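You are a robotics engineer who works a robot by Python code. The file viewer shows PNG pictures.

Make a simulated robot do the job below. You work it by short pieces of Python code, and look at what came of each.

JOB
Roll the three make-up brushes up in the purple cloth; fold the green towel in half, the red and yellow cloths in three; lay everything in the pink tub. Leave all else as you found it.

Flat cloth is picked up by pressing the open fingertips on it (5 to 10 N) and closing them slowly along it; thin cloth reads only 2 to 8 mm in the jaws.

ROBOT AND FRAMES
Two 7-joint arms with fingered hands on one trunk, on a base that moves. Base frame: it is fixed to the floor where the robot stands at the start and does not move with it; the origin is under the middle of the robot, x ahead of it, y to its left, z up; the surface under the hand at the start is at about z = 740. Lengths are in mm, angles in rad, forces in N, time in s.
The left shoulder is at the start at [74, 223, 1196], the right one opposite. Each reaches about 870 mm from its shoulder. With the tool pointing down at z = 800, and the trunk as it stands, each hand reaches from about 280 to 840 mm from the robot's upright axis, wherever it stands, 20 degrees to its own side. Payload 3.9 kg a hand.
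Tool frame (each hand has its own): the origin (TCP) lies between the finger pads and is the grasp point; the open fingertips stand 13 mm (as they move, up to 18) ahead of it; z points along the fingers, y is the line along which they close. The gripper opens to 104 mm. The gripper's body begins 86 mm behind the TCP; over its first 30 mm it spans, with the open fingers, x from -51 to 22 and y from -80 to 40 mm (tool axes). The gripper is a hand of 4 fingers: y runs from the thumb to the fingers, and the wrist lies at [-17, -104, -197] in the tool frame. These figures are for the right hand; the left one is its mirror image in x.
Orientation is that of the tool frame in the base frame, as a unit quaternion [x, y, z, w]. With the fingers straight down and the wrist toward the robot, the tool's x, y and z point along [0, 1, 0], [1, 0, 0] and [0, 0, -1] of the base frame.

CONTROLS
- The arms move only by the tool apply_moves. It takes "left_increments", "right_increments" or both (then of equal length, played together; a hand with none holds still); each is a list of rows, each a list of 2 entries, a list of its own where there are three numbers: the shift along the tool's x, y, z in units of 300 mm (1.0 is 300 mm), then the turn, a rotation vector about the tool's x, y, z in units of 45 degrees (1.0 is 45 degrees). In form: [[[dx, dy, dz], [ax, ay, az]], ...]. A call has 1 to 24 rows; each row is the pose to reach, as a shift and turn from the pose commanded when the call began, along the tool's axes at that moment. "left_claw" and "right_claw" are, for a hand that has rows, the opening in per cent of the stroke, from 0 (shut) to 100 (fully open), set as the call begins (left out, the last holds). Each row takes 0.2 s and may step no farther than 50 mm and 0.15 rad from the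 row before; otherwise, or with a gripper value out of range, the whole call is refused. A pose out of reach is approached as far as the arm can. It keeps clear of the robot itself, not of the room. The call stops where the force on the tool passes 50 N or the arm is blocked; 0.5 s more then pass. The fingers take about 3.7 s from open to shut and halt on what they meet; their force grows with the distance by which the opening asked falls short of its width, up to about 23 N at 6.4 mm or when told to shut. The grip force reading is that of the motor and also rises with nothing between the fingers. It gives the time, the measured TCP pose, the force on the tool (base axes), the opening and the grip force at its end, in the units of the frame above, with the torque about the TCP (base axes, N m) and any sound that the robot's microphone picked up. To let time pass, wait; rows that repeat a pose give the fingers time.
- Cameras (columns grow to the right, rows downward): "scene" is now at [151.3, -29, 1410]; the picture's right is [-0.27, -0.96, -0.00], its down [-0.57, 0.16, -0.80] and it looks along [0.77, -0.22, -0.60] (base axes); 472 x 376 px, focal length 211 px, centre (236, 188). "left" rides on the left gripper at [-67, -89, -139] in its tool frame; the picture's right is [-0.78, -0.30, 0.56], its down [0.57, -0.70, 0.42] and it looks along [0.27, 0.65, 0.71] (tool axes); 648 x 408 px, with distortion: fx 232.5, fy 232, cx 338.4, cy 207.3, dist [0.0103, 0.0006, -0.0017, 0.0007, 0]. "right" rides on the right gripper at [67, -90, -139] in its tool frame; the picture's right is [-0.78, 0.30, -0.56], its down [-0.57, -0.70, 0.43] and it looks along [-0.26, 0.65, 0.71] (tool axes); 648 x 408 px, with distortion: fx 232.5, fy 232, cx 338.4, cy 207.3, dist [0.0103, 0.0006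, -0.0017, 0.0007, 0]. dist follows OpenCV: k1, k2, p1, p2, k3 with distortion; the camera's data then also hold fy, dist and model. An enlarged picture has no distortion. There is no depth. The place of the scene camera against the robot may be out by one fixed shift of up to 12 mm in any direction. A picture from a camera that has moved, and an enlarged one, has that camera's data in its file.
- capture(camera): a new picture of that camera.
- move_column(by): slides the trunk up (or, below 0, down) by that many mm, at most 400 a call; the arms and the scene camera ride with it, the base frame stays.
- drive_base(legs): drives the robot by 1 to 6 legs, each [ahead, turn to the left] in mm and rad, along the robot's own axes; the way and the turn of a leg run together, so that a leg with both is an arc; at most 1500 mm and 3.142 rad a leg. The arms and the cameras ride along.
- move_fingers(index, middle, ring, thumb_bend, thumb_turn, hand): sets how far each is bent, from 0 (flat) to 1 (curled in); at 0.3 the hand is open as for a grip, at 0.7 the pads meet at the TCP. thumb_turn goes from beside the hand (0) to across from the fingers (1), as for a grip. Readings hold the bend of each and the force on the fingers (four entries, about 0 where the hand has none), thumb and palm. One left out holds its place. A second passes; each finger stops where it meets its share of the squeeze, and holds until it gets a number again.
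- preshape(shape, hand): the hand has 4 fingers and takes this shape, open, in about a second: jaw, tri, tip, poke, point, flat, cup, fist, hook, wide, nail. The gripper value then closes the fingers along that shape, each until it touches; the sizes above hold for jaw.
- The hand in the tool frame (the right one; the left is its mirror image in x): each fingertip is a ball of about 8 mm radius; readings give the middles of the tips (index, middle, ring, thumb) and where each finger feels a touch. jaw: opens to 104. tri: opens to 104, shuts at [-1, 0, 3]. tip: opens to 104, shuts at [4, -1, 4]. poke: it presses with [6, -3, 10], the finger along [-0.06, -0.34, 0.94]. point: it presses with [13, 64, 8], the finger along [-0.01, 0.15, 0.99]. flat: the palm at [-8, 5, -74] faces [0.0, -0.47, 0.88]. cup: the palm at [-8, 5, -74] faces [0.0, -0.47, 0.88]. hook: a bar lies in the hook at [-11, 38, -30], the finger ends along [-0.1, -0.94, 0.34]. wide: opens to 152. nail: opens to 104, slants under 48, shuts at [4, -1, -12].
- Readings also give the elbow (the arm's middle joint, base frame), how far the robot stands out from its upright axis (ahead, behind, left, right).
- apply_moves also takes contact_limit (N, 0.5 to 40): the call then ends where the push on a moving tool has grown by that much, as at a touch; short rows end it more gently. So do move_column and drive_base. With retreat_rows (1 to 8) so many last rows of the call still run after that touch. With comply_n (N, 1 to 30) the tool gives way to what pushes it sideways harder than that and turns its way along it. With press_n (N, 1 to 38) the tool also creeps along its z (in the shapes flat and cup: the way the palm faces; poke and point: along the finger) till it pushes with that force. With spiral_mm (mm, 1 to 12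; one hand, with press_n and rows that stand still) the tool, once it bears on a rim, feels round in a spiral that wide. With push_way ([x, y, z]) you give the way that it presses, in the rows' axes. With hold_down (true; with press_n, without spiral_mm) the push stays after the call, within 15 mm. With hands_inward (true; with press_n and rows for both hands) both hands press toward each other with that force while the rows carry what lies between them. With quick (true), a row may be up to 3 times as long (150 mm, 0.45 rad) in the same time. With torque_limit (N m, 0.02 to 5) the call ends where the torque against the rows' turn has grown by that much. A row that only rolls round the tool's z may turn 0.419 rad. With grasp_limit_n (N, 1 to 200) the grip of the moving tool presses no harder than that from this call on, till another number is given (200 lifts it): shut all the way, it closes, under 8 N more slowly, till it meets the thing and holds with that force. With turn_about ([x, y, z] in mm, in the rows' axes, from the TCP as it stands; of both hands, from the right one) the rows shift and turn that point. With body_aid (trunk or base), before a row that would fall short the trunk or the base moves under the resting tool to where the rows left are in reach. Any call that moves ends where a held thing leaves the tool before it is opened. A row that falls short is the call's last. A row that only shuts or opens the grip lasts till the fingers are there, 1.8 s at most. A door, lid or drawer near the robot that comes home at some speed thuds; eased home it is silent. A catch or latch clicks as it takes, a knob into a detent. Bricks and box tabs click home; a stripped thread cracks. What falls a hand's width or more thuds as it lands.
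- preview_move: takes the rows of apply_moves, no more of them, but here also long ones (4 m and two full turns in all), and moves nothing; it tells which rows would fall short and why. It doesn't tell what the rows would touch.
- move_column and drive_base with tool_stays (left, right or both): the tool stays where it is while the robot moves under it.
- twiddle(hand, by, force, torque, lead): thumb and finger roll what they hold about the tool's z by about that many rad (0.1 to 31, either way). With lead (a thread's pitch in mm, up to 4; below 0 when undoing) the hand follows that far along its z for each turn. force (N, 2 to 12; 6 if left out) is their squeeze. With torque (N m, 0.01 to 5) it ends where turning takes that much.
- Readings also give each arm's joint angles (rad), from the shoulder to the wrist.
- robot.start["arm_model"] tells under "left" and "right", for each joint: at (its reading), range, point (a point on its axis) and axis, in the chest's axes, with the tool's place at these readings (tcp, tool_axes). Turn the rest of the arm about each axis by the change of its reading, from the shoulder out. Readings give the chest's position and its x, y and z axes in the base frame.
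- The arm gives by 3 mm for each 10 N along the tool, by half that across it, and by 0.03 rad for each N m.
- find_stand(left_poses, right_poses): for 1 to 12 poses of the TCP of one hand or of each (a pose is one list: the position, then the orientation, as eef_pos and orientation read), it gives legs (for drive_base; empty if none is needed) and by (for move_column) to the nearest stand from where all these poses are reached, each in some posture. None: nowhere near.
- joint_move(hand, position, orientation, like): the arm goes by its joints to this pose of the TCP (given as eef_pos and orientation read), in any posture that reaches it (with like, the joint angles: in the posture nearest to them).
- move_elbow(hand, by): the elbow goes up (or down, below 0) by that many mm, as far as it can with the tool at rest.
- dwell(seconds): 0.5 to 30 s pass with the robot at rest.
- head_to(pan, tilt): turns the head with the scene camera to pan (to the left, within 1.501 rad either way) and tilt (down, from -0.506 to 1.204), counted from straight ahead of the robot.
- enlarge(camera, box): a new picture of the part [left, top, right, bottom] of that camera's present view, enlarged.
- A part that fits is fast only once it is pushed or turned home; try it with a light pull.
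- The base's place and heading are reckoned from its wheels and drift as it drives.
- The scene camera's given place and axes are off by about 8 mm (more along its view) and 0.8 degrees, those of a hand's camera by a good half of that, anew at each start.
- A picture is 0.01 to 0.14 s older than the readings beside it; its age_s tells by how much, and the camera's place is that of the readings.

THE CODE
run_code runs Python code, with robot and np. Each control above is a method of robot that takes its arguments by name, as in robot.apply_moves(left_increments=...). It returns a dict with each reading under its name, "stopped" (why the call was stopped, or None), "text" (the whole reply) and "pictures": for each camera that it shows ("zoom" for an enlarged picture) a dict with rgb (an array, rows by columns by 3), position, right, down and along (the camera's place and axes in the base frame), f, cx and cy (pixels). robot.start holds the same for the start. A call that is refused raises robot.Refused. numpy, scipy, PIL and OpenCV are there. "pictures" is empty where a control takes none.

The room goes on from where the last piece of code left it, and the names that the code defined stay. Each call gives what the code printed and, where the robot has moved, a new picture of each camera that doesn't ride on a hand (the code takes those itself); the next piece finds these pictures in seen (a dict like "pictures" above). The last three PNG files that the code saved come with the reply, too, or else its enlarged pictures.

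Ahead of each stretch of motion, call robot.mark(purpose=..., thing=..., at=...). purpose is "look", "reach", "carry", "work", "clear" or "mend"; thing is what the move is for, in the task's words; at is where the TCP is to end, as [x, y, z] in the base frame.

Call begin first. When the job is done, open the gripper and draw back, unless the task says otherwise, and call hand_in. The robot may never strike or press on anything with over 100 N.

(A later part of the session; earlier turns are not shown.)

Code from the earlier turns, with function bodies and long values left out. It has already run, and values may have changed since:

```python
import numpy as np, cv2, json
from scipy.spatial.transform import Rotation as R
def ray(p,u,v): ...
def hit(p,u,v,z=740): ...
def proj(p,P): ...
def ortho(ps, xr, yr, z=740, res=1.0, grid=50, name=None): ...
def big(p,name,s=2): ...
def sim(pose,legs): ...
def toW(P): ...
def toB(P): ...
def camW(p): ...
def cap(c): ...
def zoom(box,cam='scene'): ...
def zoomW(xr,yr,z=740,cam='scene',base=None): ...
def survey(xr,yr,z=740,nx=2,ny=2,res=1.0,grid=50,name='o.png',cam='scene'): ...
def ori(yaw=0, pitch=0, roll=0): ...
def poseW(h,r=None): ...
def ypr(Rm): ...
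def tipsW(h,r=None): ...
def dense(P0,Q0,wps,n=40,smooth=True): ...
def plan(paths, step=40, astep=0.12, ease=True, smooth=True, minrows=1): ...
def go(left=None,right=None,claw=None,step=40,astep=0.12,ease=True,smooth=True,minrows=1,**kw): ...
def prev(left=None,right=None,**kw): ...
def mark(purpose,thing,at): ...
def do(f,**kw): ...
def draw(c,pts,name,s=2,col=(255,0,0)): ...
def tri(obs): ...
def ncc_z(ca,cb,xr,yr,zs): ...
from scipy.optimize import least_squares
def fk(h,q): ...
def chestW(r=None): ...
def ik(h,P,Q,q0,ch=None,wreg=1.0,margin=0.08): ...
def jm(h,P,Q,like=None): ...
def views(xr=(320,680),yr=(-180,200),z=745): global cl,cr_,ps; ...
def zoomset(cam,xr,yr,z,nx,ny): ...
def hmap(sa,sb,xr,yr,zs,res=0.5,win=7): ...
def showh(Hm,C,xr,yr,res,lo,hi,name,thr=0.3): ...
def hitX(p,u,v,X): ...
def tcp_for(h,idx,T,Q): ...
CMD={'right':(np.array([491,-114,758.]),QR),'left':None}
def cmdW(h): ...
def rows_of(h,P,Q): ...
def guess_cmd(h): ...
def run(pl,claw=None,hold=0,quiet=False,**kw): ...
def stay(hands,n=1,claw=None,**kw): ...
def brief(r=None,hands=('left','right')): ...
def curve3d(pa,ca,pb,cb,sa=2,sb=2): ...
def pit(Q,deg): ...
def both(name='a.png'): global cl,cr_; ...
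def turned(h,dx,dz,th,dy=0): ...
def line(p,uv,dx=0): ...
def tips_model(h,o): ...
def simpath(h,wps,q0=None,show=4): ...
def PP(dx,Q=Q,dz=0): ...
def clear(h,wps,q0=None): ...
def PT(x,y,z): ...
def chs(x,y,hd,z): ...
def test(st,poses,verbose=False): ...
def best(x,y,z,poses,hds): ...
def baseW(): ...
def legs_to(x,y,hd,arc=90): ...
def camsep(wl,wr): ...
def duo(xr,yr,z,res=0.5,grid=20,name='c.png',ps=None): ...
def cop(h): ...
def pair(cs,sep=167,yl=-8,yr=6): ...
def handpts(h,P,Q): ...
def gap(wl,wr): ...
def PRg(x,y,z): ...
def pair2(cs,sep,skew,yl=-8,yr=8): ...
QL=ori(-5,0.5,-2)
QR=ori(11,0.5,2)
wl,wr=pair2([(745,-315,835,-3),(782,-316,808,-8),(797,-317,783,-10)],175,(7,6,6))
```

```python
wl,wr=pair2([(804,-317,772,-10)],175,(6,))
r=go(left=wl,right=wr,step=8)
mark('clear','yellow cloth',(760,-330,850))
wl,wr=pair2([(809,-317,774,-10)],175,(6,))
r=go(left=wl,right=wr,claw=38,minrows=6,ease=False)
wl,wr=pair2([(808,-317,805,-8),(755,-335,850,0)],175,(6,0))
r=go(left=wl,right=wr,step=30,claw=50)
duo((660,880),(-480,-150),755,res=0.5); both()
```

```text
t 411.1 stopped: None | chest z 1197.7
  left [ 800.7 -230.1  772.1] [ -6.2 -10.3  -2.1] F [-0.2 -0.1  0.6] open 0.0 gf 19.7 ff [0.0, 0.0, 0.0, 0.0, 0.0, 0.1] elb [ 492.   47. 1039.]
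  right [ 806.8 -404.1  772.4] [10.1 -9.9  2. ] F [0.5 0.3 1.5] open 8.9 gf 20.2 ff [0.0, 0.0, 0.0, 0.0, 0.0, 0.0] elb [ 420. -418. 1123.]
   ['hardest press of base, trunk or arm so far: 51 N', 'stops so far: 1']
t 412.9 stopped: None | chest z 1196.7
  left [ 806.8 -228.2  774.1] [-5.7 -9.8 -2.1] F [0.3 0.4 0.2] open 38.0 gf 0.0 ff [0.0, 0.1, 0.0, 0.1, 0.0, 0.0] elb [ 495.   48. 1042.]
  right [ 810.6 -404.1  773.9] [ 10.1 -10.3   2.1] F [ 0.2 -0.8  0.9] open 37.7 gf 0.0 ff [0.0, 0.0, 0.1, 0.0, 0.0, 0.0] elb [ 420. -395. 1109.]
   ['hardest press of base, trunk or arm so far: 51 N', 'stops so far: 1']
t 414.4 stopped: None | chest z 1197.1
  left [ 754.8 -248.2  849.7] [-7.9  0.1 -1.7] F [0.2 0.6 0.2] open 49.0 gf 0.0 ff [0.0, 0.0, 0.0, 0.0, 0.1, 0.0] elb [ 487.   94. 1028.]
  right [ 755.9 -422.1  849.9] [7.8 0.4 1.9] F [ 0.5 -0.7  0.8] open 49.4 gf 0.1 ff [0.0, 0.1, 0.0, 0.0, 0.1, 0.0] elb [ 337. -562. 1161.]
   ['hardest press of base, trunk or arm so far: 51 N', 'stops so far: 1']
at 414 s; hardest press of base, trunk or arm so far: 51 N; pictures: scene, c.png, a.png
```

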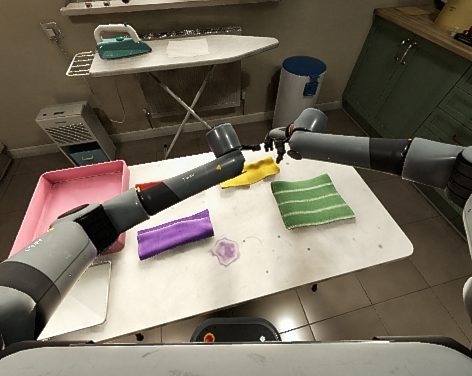

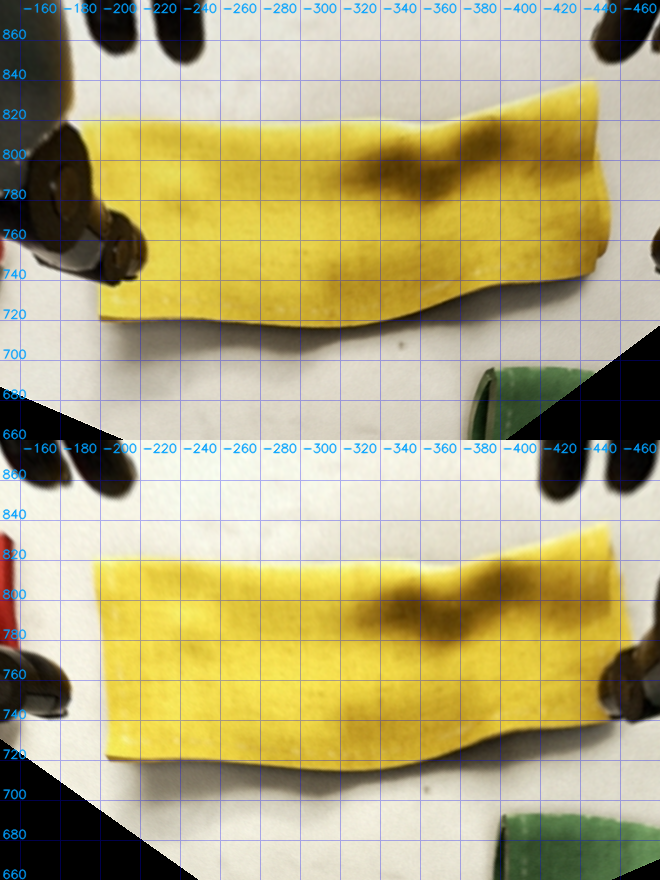

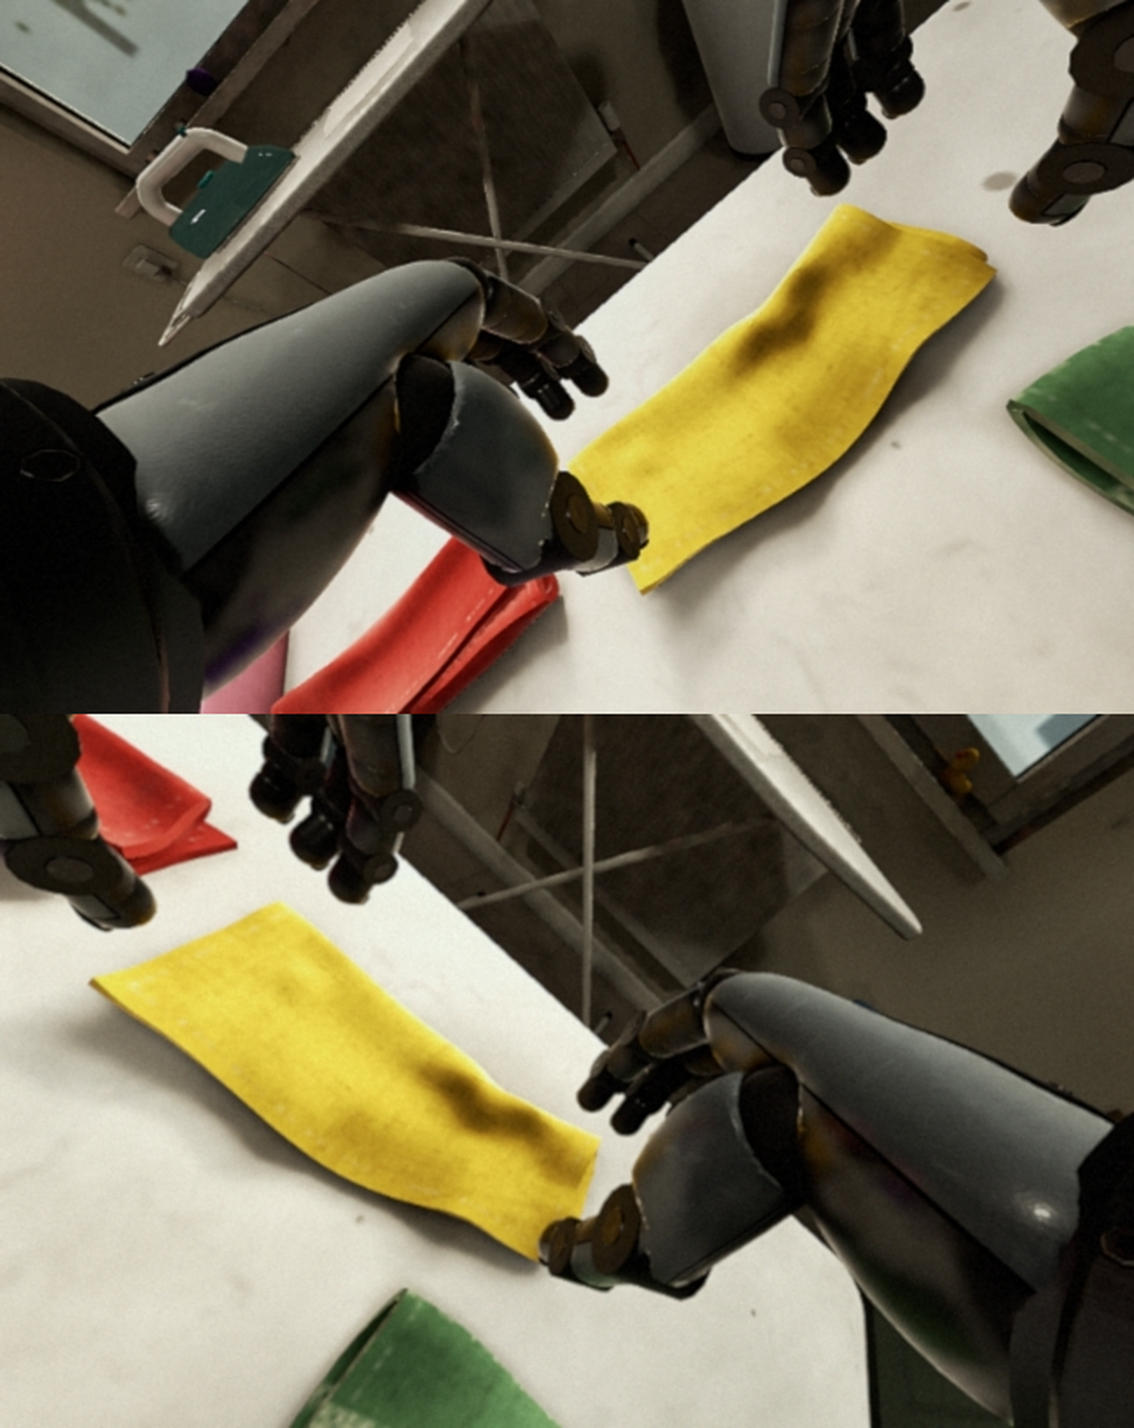

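```python
survey((440,760),(-680,-350),748,nx=1,ny=1,res=0.5,grid=20)
b=baseW()
gp=[('left',(680,-455,755),ori(-12,-3,-3)),('right',(675,-605,755),ori(10,-3,3))]
for hd in (-14,-24,-32,-40): print(hd,test((b[0],b[1],hd,1196),gp))
tp=[('left',(600,360,1020),ori(-12,10,-3)),('right',(600,210,1020),ori(12,10,3)),('left',(765,360,775),ori(-12,-15,-3)),('right',(765,210,775),ori(12,-15,3)),('left',(660,360,790),ori(-12,-10,-3)),('right',(660,210,790),ori(12,-10,3)),('left',(830,290,765),ori(0,0,0))]
for hd in (15,22,30,38): print(hd,test((b[0],b[1],hd,1196),tp))
```

```text
-14 [(0, np.float64(0.42)), (0, np.float64(1.19))]
-24 [(0, np.float64(0.81)), (0, np.float64(0.93))]
-32 [(0, np.float64(1.05)), (0, np.float64(0.52))]
-40 [(0, np.float64(1.24)), (21, np.float64(0.36))]
15 [(0, np.float64(1.99)), (0, np.float64(1.48)), (19, np.float64(0.36)), (40, np.float64(0.36)), (0, np.float64(1.31)), (0, np.float64(0.78)), (5, np.float64(0.36))]
22 [(0, np.float64(1.9)), (0, np.float64(1.6)), (39, np.float64(0.36)), (17, np.float64(0.36)), (0, np.float64(1.15)), (0, np.float64(1.01)), (27, np.float64(0.36))]
30 [(0, np.float64(1.78)), (0, np.float64(1.73)), (64, np.float64(0.36)), (0, np.float64(0.54)), (0, np.float64(0.9)), (0, np.float64(1.22)), (54, np.float64(0.36))]
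38 [(0, np.float64(1.64)), (0, np.float64(1.85)), (90, np.float64(0.36)), (0, np.float64(0.91)), (0, np.float64(0.37)), (0, np.float64(1.4)), (82, np.float64(0.36))]
at 414 s; hardest press of base, trunk or arm so far: 51 N; pictures: o.png
```

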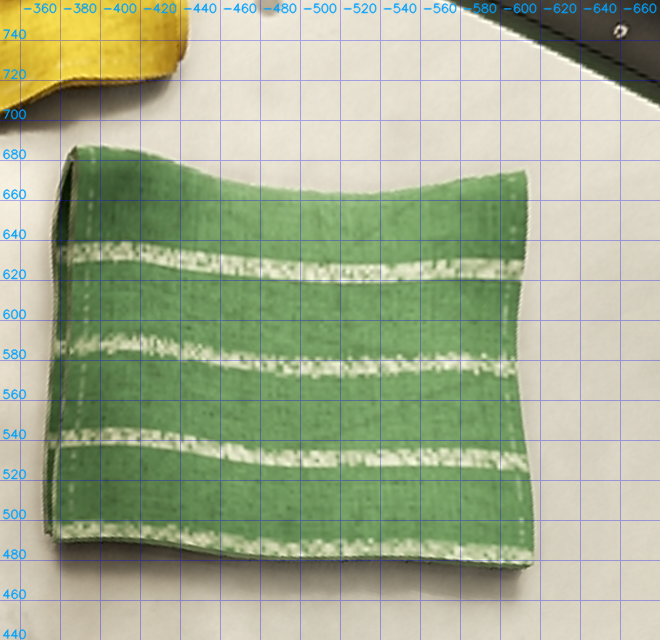

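```python
tp=[('left',(600,360,1020),ori(-8,10,-4)),('right',(600,210,1020),ori(16,10,4)),('left',(765,360,775),ori(-8,-8,-4)),('right',(765,210,775),ori(16,-8,4)),('left',(830,290,765),ori(0,0,0))]
for z in (1140,1100):
    for hd in (18,22,26): print(z,hd,[(e,float(q)) for e,q in test((b[0],b[1],hd,z),tp)])
    for hd in (-14,-20,-26): print(z,hd,[(e,float(q)) for e,q in test((b[0],b[1],hd,z),gp)])
test((b[0],b[1],22,1110),tp+[('left',(565,-15,755),ori(5,0,0)),('left',(800,70,760),ori(-5,0,-3)),('right',(820,-90,760),ori(18,0,3))],True);
```

```text
1140 18 [(0, 1.97), (0, 1.59), (0, 0.47), (0, 0.37), (0, 0.44)]
1140 22 [(0, 1.92), (0, 1.66), (9, 0.36), (0, 0.64), (10, 0.36)]
1140 26 [(0, 1.87), (0, 1.73), (21, 0.36), (0, 0.82), (24, 0.36)]
1140 -14 [(0, 0.64), (0, 1.33)]
1140 -20 [(0, 0.87), (0, 1.21)]
1140 -26 [(0, 1.05), (0, 1.06)]
1100 18 [(0, 1.95), (0, 1.58), (0, 0.68), (0, 0.55), (0, 0.67)]
1100 22 [(0, 1.9), (0, 1.71), (1, 0.36), (0, 0.77), (1, 0.37)]
1100 26 [(0, 1.85), (0, 1.83), (14, 0.36), (0, 0.93), (14, 0.36)]
1100 -14 [(0, 0.78), (0, 1.41)]
1100 -20 [(0, 0.98), (0, 1.3)]
1100 -26 [(0, 1.15), (0, 1.15)]
left [ 600  360 1020] [ 0.6   0.76  0.03  1.91  1.08 -1.54  0.05] 0.0 elb [207. 358. 964.] wr [ 468.  408. 1194.]
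right [ 600  210 1020] [ 0.99 -0.1  -0.7   1.65 -0.08 -1.91  1.07] 0.0 elb [ 467. -115.  963.] wr [ 476.  144. 1194.]
left [765 360 775] [ 1.29  0.39 -1.06  0.36  1.58 -0.96 -0.42] 3.1 elb [ 381.  249. 1061.] wr [691. 400. 983.]
right [765 210 775] [ 1.08 -0.04 -0.7   0.74  0.33 -1.19  0.95] 0.0 elb [ 487. -118.  986.] wr [700. 159. 982.]
left [830 290 765] [ 1.33  0.24 -1.35  0.36  1.57 -0.66 -0.03] 3.0 elb [ 396.  206. 1051.] wr [722. 305. 962.]
left [565 -15 755] [ 0.33  0.23 -1.04  1.96 -0.1  -1.49  0.89] 0.0 elb [199. 195. 843.] wr [459.  -7. 952.]
left [800  70 760] [ 0.93  0.06 -0.75  0.99  0.49 -0.99  0.42] 0.0 elb [355. 176. 952.] wr [698. 106. 955.]
right [820 -90 760] [ 0.43  0.63 -0.47  1.64  0.41 -1.17  0.69] 0.0 elb [ 467. -374.  905.] wr [ 729. -148.  955.]
at 414 s; hardest press of base, trunk or arm so far: 51 N; pictures: none, as the robot has not moved
```

```python
tp=[('left',(620,345,1020),ori(-10,10,-4)),('right',(620,195,1020),ori(14,10,4)),('left',(785,345,775),ori(-10,-10,-4)),('right',(785,195,775),ori(14,-10,4)),('left',(850,275,765),ori(0,0,0))]
yp=[('left',(800,-245,760),ori(-12,-3,-4)),('right',(805,-395,760),ori(10,-3,4))]
for y in (-50,-20,10):
    for z in (1196,1130): print(y,z,'tub',best(135,y,z,tp,range(8,27,3)),'| yellow',best(135,y,z,yp,range(-26,-9,3)))
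```

```text
-50 1196 tub hd 14 err 0 q4 0.44..2.15 | yellow hd -14 err 0 q4 0.78..0.82
-50 1130 tub hd 14 err 0 q4 0.77..2.15 | yellow hd -14 err 0 q4 1.02..1.04
-20 1196 tub hd 14 err 0 q4 0.59..2.21 | yellow hd -14 err 0 q4 0.62..0.67
-20 1130 tub hd 14 err 0 q4 0.89..2.20 | yellow hd -14 err 0 q4 0.89..0.95
10 1196 tub hd 11 err 0 q4 0.77..2.29 | yellow hd -14 err 0 q4 0.35..0.46
10 1130 tub hd 11 err 0 q4 1.00..2.29 | yellow hd -17 err 0 q4 0.72..0.82
at 414 s; hardest press of base, trunk or arm so far: 51 N; pictures: none, as the robot has not moved
```

```python
QL=ori(-13,-3,-4); QR=ori(11,-3,4)
wl=[((686,-447,862),QL)]; wr=[((680,-597,862),QR)]
clear('left',wl); clear('right',wr); gap(wl,wr)
mark('reach','green towel',(683,-522,802))
r=go(left=wl,right=wr,claw=42,step=40)
if not r['stopped']:
    r=do('move_column',by=-60); brief(); CMD['left']=CMD['right']=None
    duo((590,760),(-680,-360),750,res=0.4); both()
```

```text
left lowest wrist [ 650. -227. 1047.] last wrist [ 601. -396. 1062.] max err 0.0 q [ 1.12 -0.11 -1.1   0.9   0.41 -1.22  1.3 ] elb [ 462.  -75. 1073.]
right lowest wrist [ 648. -478. 1047.] last wrist [ 594. -645. 1062.] max err 0.0 q [ 1.09  1.23 -1.37  1.43  1.71 -0.62 -0.07] elb [ 266. -610. 1189.]
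gap min [25.3  0.   0. ] end [25.3  0.   0. ]
t 416.5 stopped: None | chest z 1196.5
  left [ 685.2 -447.   862.1] [-13.   -3.   -4.1] F [0.6 0.8 0.2] open 41.2 gf 0.1 ff [0.0, 0.1, 0.0, 0.1, 0.0, 0.1] elb [ 473.  -70. 1083.]
  right [ 681.2 -598.   862.9] [11.2 -3.1  4. ] F [ 0.9 -0.3  1.1] open 41.1 gf 0.1 ff [0.0, 0.0, 0.0, 0.0, 0.0, 0.0] elb [ 268. -610. 1190.]
   ['hardest press of base, trunk or arm so far: 51 N', 'stops so far: 1']
t 417.8 stopped: None | chest z 1136.9
  left [ 685.1 -447.2  803.1] [-13.   -3.   -4.1] F [0.4 0.9 0.3] open 41.2 gf 0.0 ff [0.1, 0.0, 0.0, 0.0, 0.0, 0.1] elb [ 473.  -71. 1024.]
  right [ 680.8 -597.6  803.4] [11.2 -3.1  4. ] F [ 0.4 -0.6  0.8] open 41.1 gf 0.0 ff [0.0, 0.0, 0.1, 0.0, 0.1, 0.0] elb [ 268. -610. 1133.]
   ['hardest press of base, trunk or arm so far: 51 N', 'stops so far: 1']
at 418 s; hardest press of base, trunk or arm so far: 51 N; pictures: scene, c.png, a.png
```

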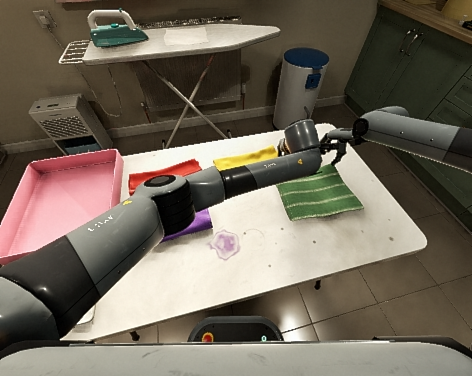

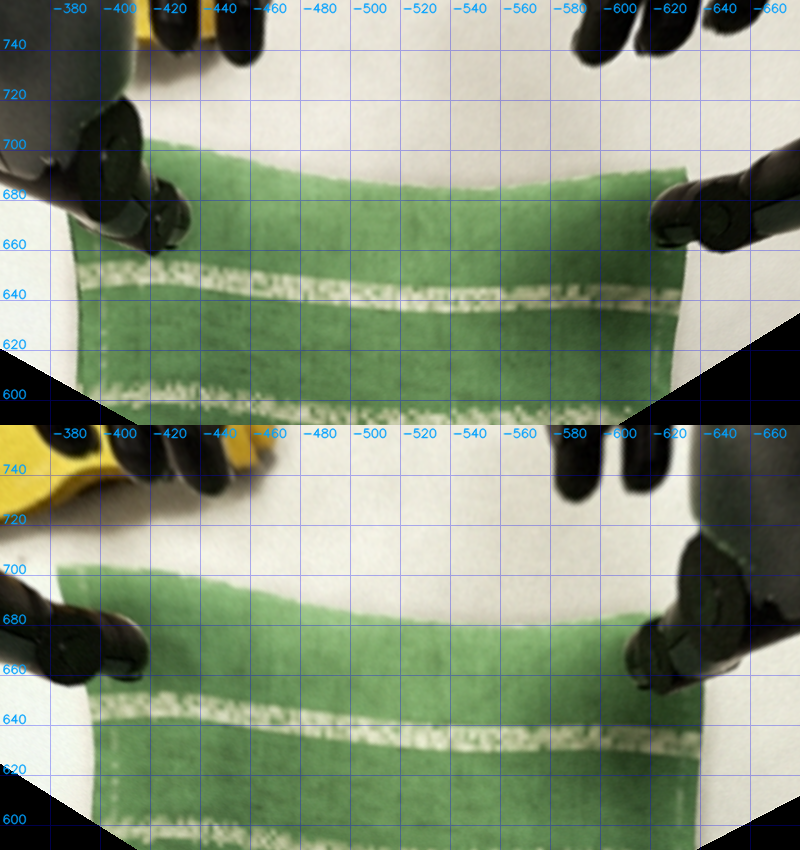

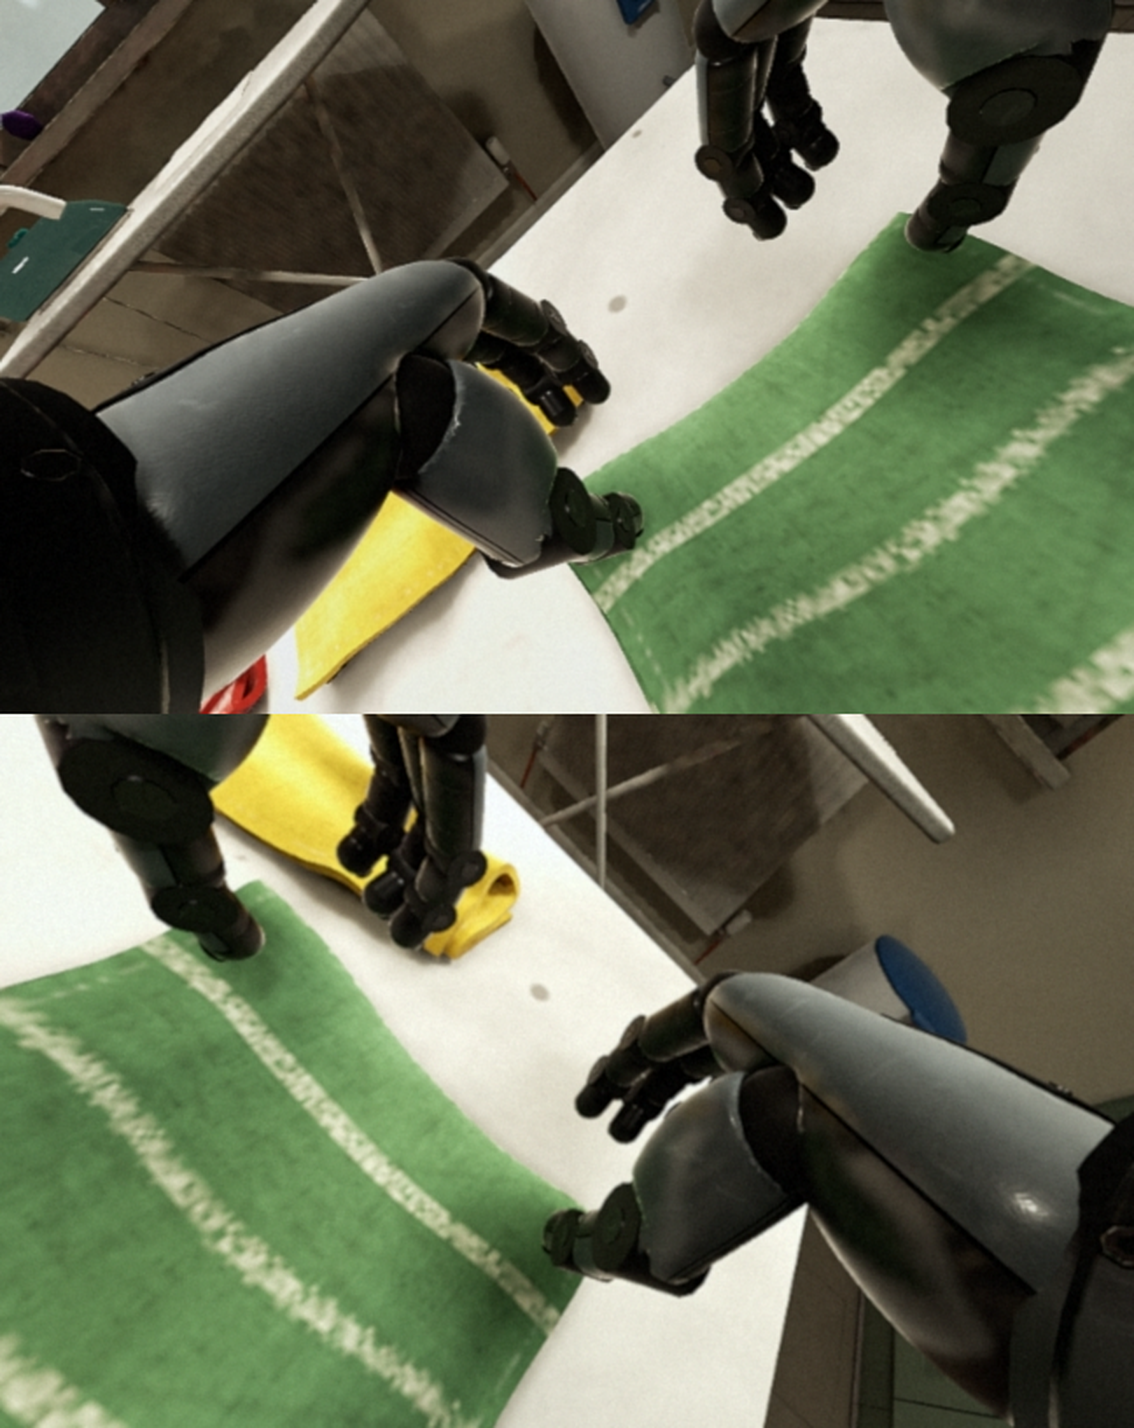

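```python
QL=ori(-13,-4,-3); QR=ori(10,-4,3)
wl=[((689,-443,775),QL),((689,-443,760),QL)]; wr=[((678,-593,775),QR),((678,-593,761),QR)]
gap(wl,wr)
r=go(left=wl,right=wr,step=14)
r=stay(('left','right'),5,press_n=6)
print(np.round(tipsW('left'),1).tolist(),np.round(tipsW('right'),1).tolist())
r=stay(('left','right'),9,claw=0,press_n=5,grasp_limit_n=20)
both()
```

```text
gap min [18.3  0.   0. ] end [18.3  0.   0. ]
t 419.2 stopped: None | chest z 1136.9
  left [ 689.8 -442.8  759.4] [-13.4  -4.1  -3.3] F [0.4 0.8 0.2] open 41.2 gf 0.0 ff [0.0, 0.0, 0.0, 0.1, 0.1, 0.0] elb [ 470.  -79. 1032.]
  right [ 678.2 -593.7  760.8] [10.  -4.   3.1] F [ 0.7 -0.   1.4] open 41.1 gf 0.1 ff [0.0, 0.0, 0.0, 0.0, 0.1, 0.0] elb [ 278. -604. 1116.]
   ['hardest press of base, trunk or arm so far: 51 N', 'stops so far: 1']
t 420.5 stopped: None | chest z 1137.0
  left [ 688.9 -442.3  755.6] [-13.4  -4.2  -3.3] F [1.2 0.9 3.7] open 42.1 gf 0.2 ff [0.1, 0.1, 0.0, 0.0, 0.0, 0.1] elb [ 468.  -81. 1030.]
  right [ 677.7 -593.3  757.8] [10.1 -4.   3. ] F [ 1.1 -0.6  5. ] open 42.6 gf 0.0 ff [0.0, 0.1, 0.0, 0.0, 0.0, 0.1] elb [ 279. -603. 1114.]
   ['hardest press of base, trunk or arm so far: 51 N', 'stops so far: 1']
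[[713.5, -457.6, 749.6], [719.0, -439.0, 749.1], [724.3, -418.2, 751.8], [659.7, -435.3, 755.1]] [[704.6, -578.8, 752.3], [706.8, -599.3, 750.8], [712.2, -620.0, 753.7], [647.8, -598.7, 756.9]]
t 424.7 stopped: None | chest z 1136.9
  left [ 687.8 -444.3  757.3] [-13.1  -4.1  -3.2] F [ 0.1 -0.7  4.8] open 0.0 gf 20.5 ff [0.0, 0.0, 0.0, 0.1, 0.0, 0.0] elb [ 466.  -84. 1031.]
  right [ 677.2 -591.7  760.7] [10.  -4.2  3.1] F [0.7 2.1 4.5] open 0.0 gf 20.1 ff [0.1, 0.0, 0.0, 0.0, 0.0, 0.0] elb [ 278. -603. 1115.]
   ['hardest press of base, trunk or arm so far: 51 N', 'stops so far: 1']
at 425 s; hardest press of base, trunk or arm so far: 51 N; pictures: scene, a.png
```

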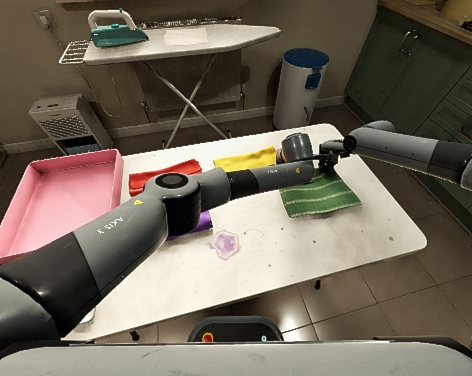

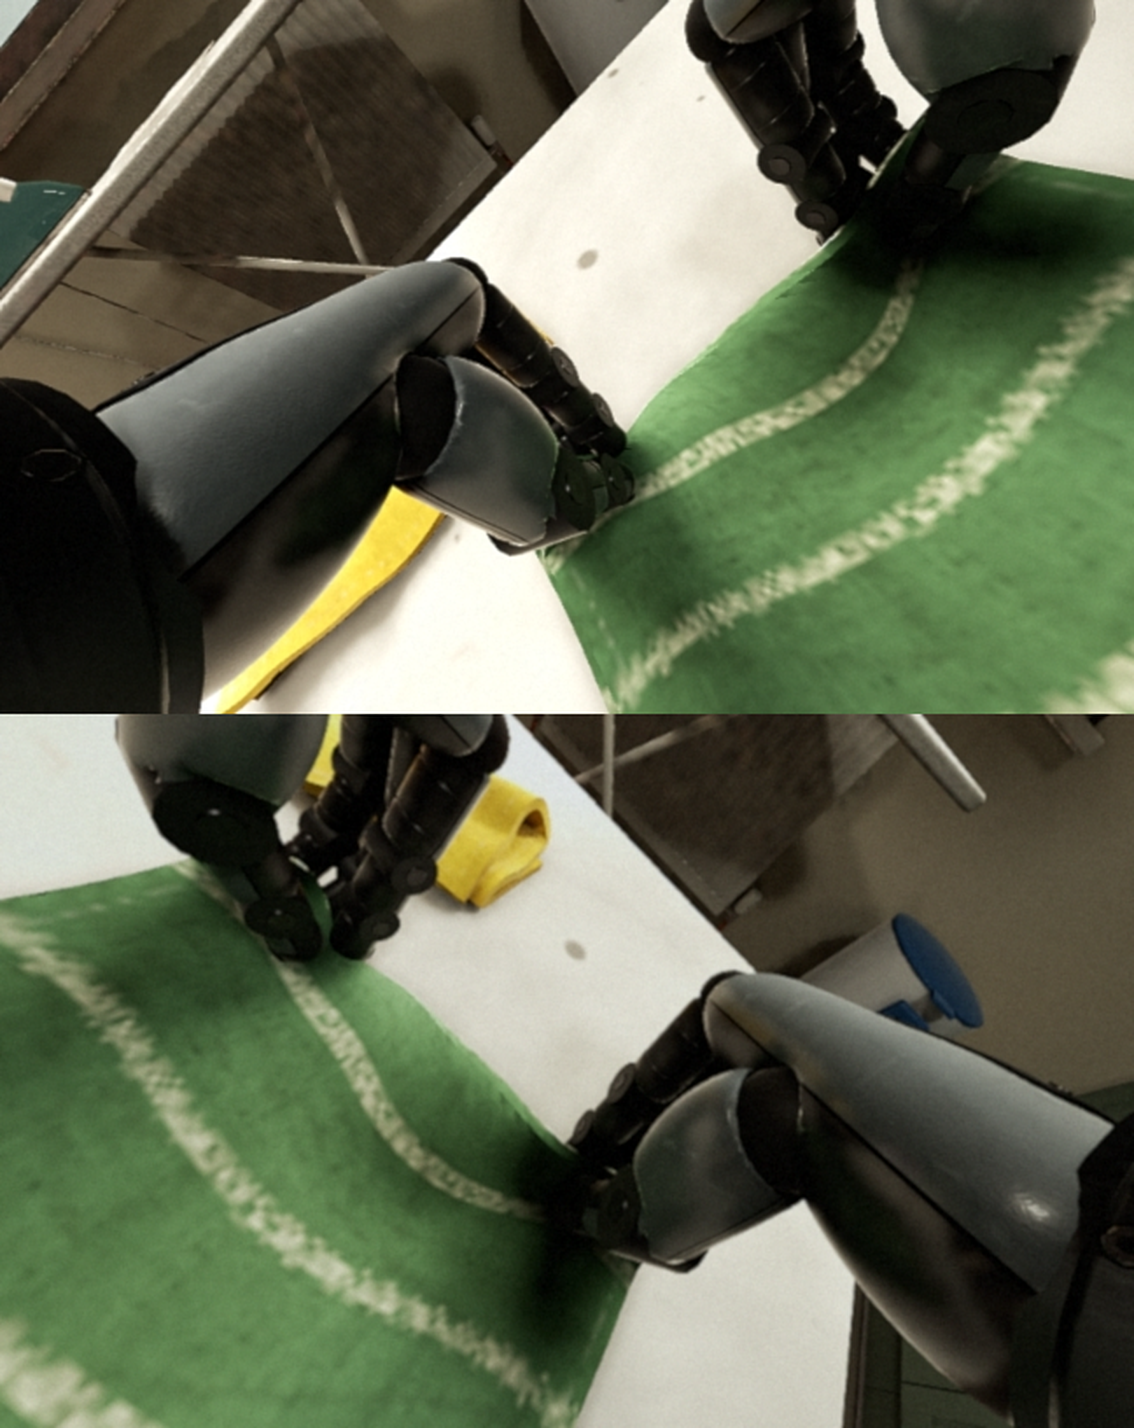

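```python
CMD['left']=CMD['right']=None
mark('carry','green towel',(600,-380,1020))
r=go(left=[((680,-442,795),QL)],right=[((671,-593,797),QR)],step=12)
both()
```

```text
t 426.1 stopped: None | chest z 1136.2
  left [ 679.7 -441.   792.4] [-12.9  -4.2  -3.2] F [ 0.  -2.6  0.4] open 0.0 gf 20.5 ff [0.0, 0.0, 0.1, 0.0, 0.1, 0.0] elb [ 493.  -64. 1058.]
  right [ 671.  -593.1  792.7] [10.  -4.2  3.1] F [1.1 2.8 0. ] open 0.0 gf 20.2 ff [0.0, 0.0, 0.0, 0.0, 0.0, 0.0] elb [ 264. -612. 1134.]
   ['hardest press of base, trunk or arm so far: 51 N', 'stops so far: 1']
at 426 s; hardest press of base, trunk or arm so far: 51 N; pictures: scene, a.png
```

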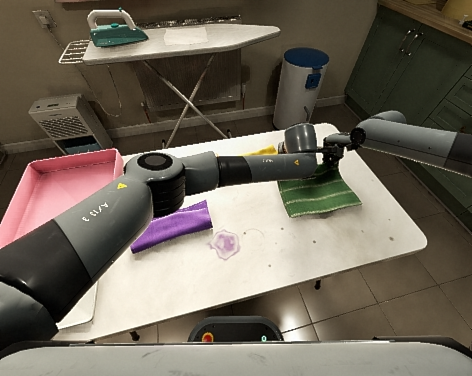

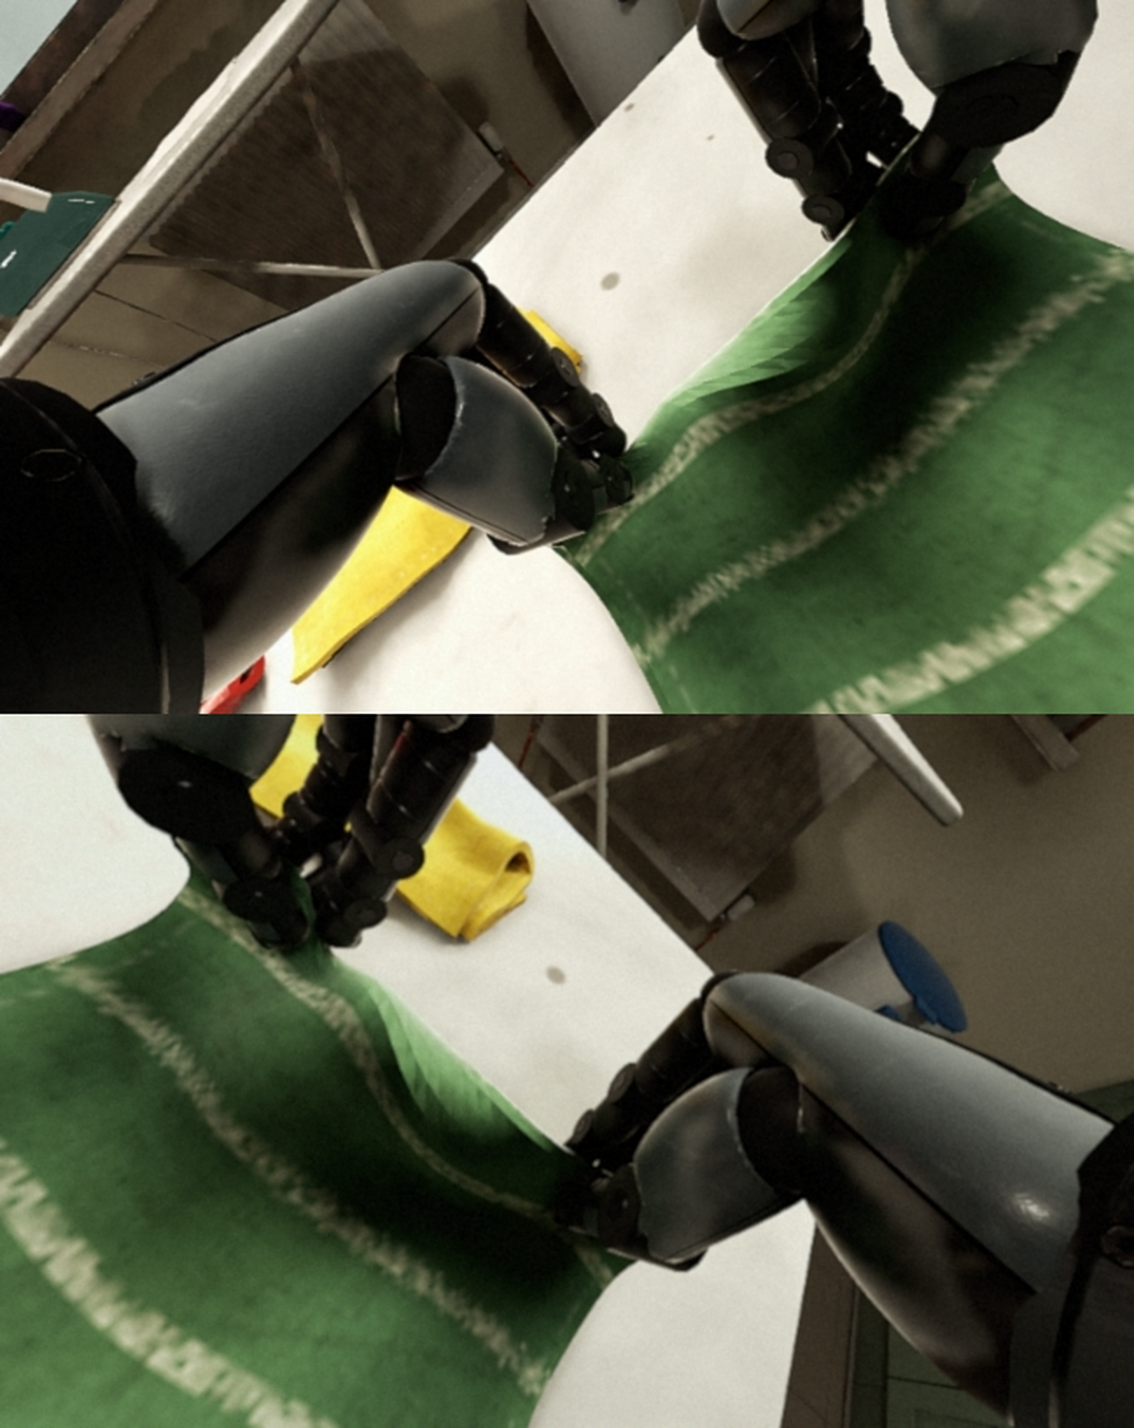

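```python
def pair3(cs,sep,yl=-12,yr=12,rl=3.5):
    wl=[];wr=[]
    for x,y,z,p,a in cs:
        Rz=R.from_euler('z',a,degrees=True); c=np.array([x,y,z],float); d=Rz.apply([0,sep/2,0])
        wl.append((c+d,Rz*ori(yl,p,-rl))); wr.append((c-d,Rz*ori(yr,p,rl)))
    return wl,wr
wl,wr=pair3([(635,-505,890,0,-5),(620,-440,985,6,-10),(660,-280,1020,10,-20),(690,-130,1020,10,-28)],149)
clear('left',wl); clear('right',wr); gap(wl,wr); prev(left=wl,right=wr)
def ylegs(x,y,hd):
    p0=baseW()
    def L(v): return [[-v[0],0],[0,np.radians(hd+20)-p0[2]],[v[1],np.radians(-20)]]
    s=least_squares(lambda v: sim(p0,L(v))[-1][:2]-[x,y],[100,100]).x
    return [[float(a),float(t)] for a,t in L(s)]
legs=ylegs(132,-25,14); print(np.round(legs,2))
```

```text
left lowest wrist [ 588. -392. 1011.] last wrist [ 638.   45. 1194.] max err 0.0 q [ 1.02  1.58 -0.94  2.23  1.29 -0.77  0.66] elb [ 418.  321. 1188.]
right lowest wrist [ 575. -635. 1011.] last wrist [ 516. -184. 1194.] max err 0.0 q [ 1.54  0.8  -1.36  2.14  0.82 -1.53  1.78] elb [ 388. -512. 1188.]
gap min [21.6  0.   0. ] end [31.5  0.   0. ]
every row is in reach
left fingertips at the last pose, as now bent (base frame): [[1053.0, -468.0, 1015.0], [1063.0, -483.0, 1012.0], [1078.0, -494.0, 1016.0], [1069.0, -461.0, 1013.0]]
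right fingertips at the last pose, as now bent (base frame): [[941.0, -392.0, 1013.0], [925.0, -384.0, 1012.0], [909.0, -376.0, 1013.0], [942.0, -371.0, 1010.0]]
[[-122.75    0.  ]
 [   0.      0.85]
 [ 138.42   -0.35]]
at 426 s; hardest press of base, trunk or arm so far: 51 N; pictures: scene
```

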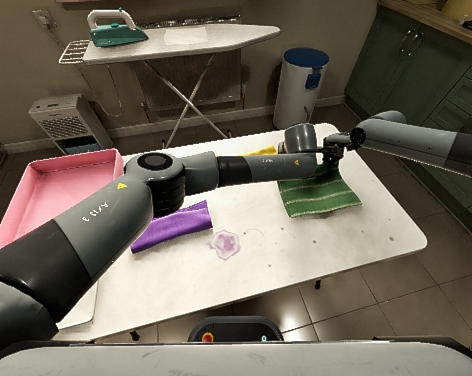

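```python
r=go(left=wl,right=wr,step=32)
ok=not r['stopped'] and 'short' not in r['text']
if ok:
    mark('carry','green towel',(640,235,1020))
    r=do('drive_base',legs=legs); brief(); b=baseW(); print(b[:2].round(),np.degrees(b[2]).round(1)); CMD['left']=CMD['right']=None
both()
```

```text
t 430.5 stopped: None | chest z 1136.6
  left [ 725.3  -63.8 1018. ] [-39.9  10.   -3.6] F [-1.8 -1.8  0. ] open 0.0 gf 19.9 ff [0.1, 0.0, 0.0, 0.0, 0.0, 0.0] elb [ 418.  322. 1188.]
  right [ 656.9 -195.7 1016.3] [-16.2  10.1   3.4] F [ 2.6  2.3 -0.1] open 0.0 gf 20.0 ff [0.0, 0.1, 0.0, 0.0, 0.0, 0.0] elb [ 389. -511. 1185.]
   ['hardest press of base, trunk or arm so far: 51 N', 'stops so far: 1']
t 435.6 stopped: None | chest z 1136.6
  left [ 646.5  289.1 1018.5] [-13.   10.1  -3.5] F [-0.5 -2.2  0.1] open 0.0 gf 19.6 ff [0.1, 0.0, 0.0, 0.1, 0.1, 0.1] elb [ 200.  493. 1188.]
  right [ 644.7  140.5 1016.6] [10.7 10.1  3.2] F [ 1.2  3.  -0.3] open 0.0 gf 20.1 ff [0.0, 0.0, 0.0, 0.0, 0.0, 0.1] elb [ 550. -261. 1185.]
   ['hardest press of base, trunk or arm so far: 51 N', 'stops so far: 1']
[131. -25.] 12.8
at 436 s; hardest press of base, trunk or arm so far: 51 N; pictures: scene, a.png
```

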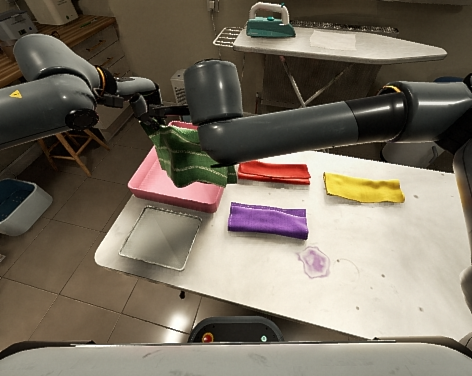

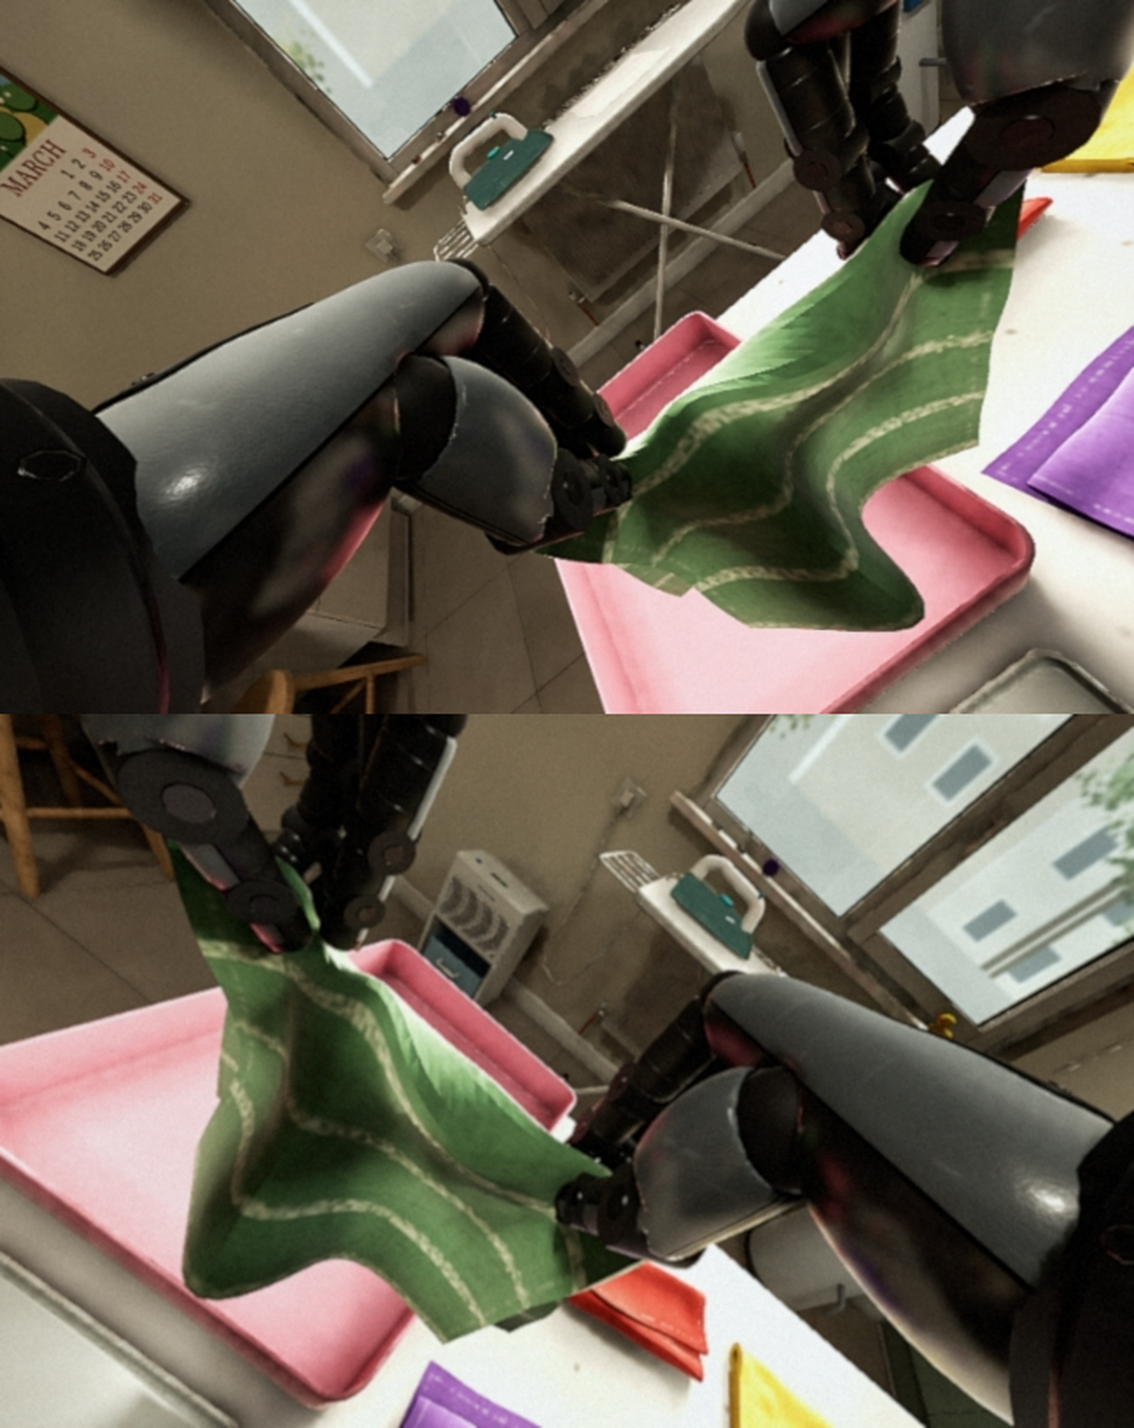

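```python
pl_=cap('left'); pr_=cap('right')
duo((500,960),(80,480),800,res=0.7,ps=(pl_,pr_))
s=1.75
for n,a,b in [('top right corner',(979,443),(443,1341)),('flute tip',(918,622),(200,1293)),('near-right rim',(1030,545),(325,1400)),('far-right rim',(698,312),(576,1100))]:
    print(n,tri([(pl_,(a[0]/s,a[1]/s)),(pr_,(b[0]/s,(b[1]-714)/s))]))
z=zoom((110,90,270,230),'scene'); big(z,'b.png',2)
```

```text
top right corner (array([621.58576559, 112.12932066, 799.36448119]), [array([-0.4, -0.3]), array([-0.2,  0.3])])
flute tip (array([561.2370527 , 233.31299103, 873.08008996]), [array([0.6, 0.6]), array([ 0.7, -0.6])])
near-right rim (array([565.03772344, 154.2683253 , 811.00394671]), [array([2.5, 1.6]), array([ 1.6, -2.2])])
far-right rim (array([972.74115309, 123.27609601, 743.69236489]), [array([-0.4, -0.5]), array([-0.5,  0.5])])
at 438 s; hardest press of base, trunk or arm so far: 51 N; pictures: c.png, b.png
```

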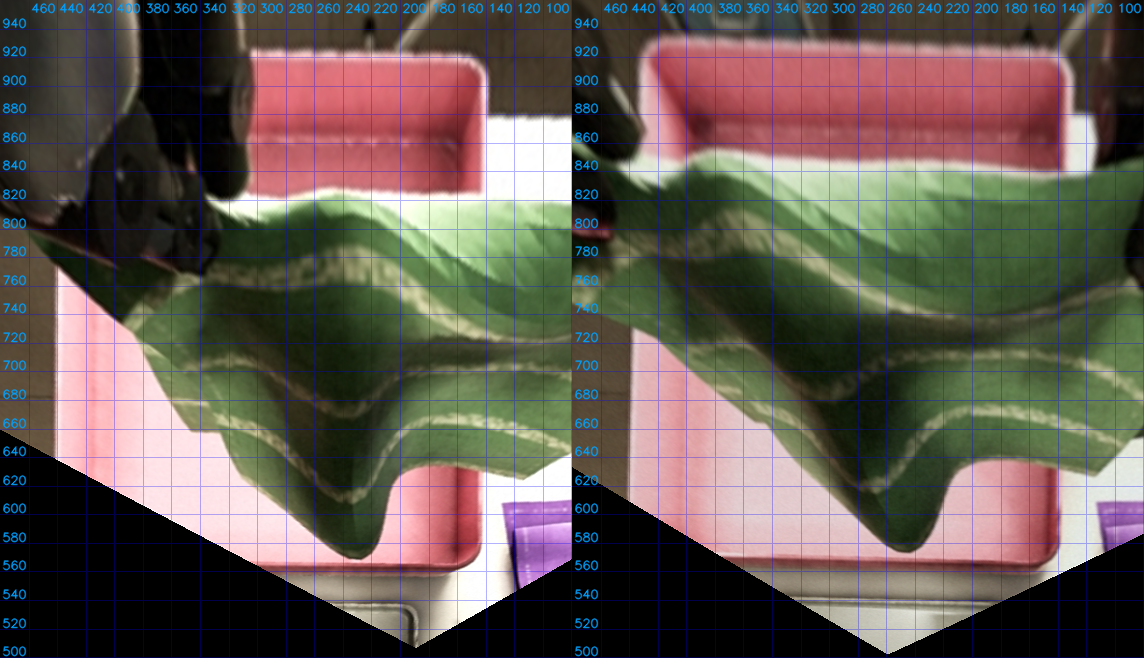

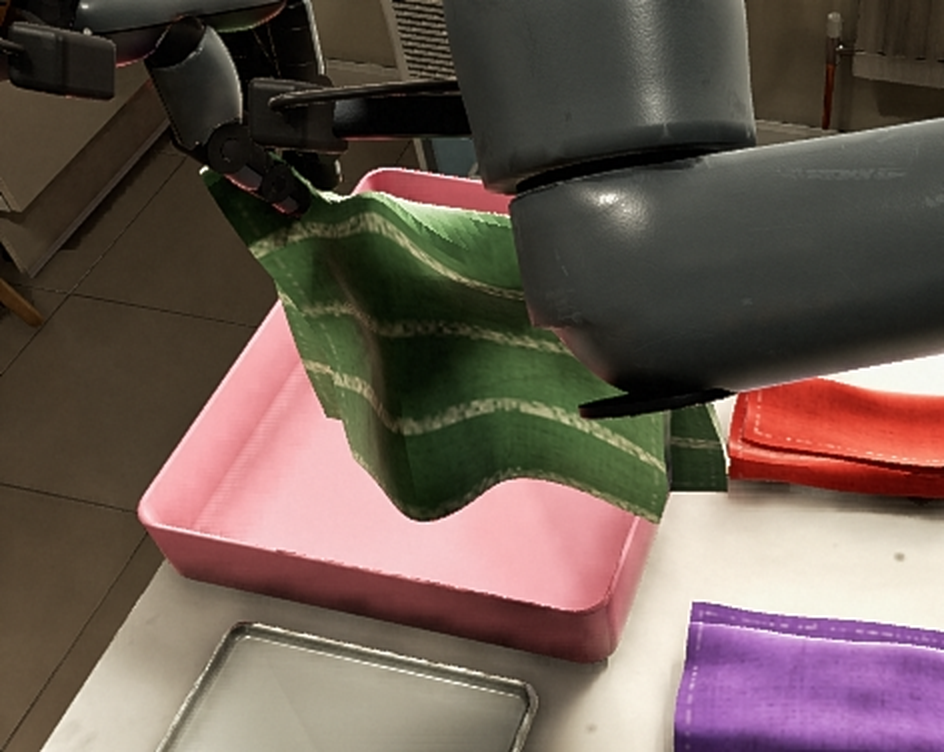

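```python
wl=[((650,310,1030),ori(-14,14,0)),((655,366,1030),ori(-15,22,10))]
wr=[((650,161,1030),ori(11,7,2)),((655,218,1030),ori(11,2,-2))]
clear('left',wl); clear('right',wr); g=gap(wl,wr)
if g>12:
    r=go(left=wl,right=wr,step=25)
    both(); z=zoom((90,80,250,220),'scene'); big(z,'b.png',2)
```

```text
left lowest wrist [ 488.  402. 1174.] last wrist [ 488.  402. 1174.] max err 0.0 q [ 0.87  1.77 -0.95  2.22  0.98 -0.43  0.63] elb [ 149.  492. 1207.]
right lowest wrist [ 522.  101. 1203.] last wrist [ 548.  187. 1223.] max err 0.0 q [ 1.67  0.48 -1.33  1.72  1.03 -1.57  1.6 ] elb [ 546. -165. 1200.]
gap min [27.5  0.   0. ] end [37.5  0.   0. ]
t 439.7 stopped: None | chest z 1136.9
  left [ 656.1  365.2 1030. ] [-15.1  22.   10.3] F [-0.7 -3.2  0.2] open 0.0 gf 19.6 ff [0.1, 0.0, 0.0, 0.0, 0.0, 0.0] elb [ 150.  492. 1206.]
  right [ 654.8  218.6 1029.5] [10.8  2.  -2.1] F [1.7 3.2 0.3] open 0.0 gf 19.7 ff [0.0, 0.1, 0.0, 0.0, 0.0, 0.0] elb [ 546. -163. 1200.]
   ['hardest press of base, trunk or arm so far: 51 N', 'stops so far: 1']
at 441 s; hardest press of base, trunk or arm so far: 51 N; pictures: scene, a.png, b.png
```

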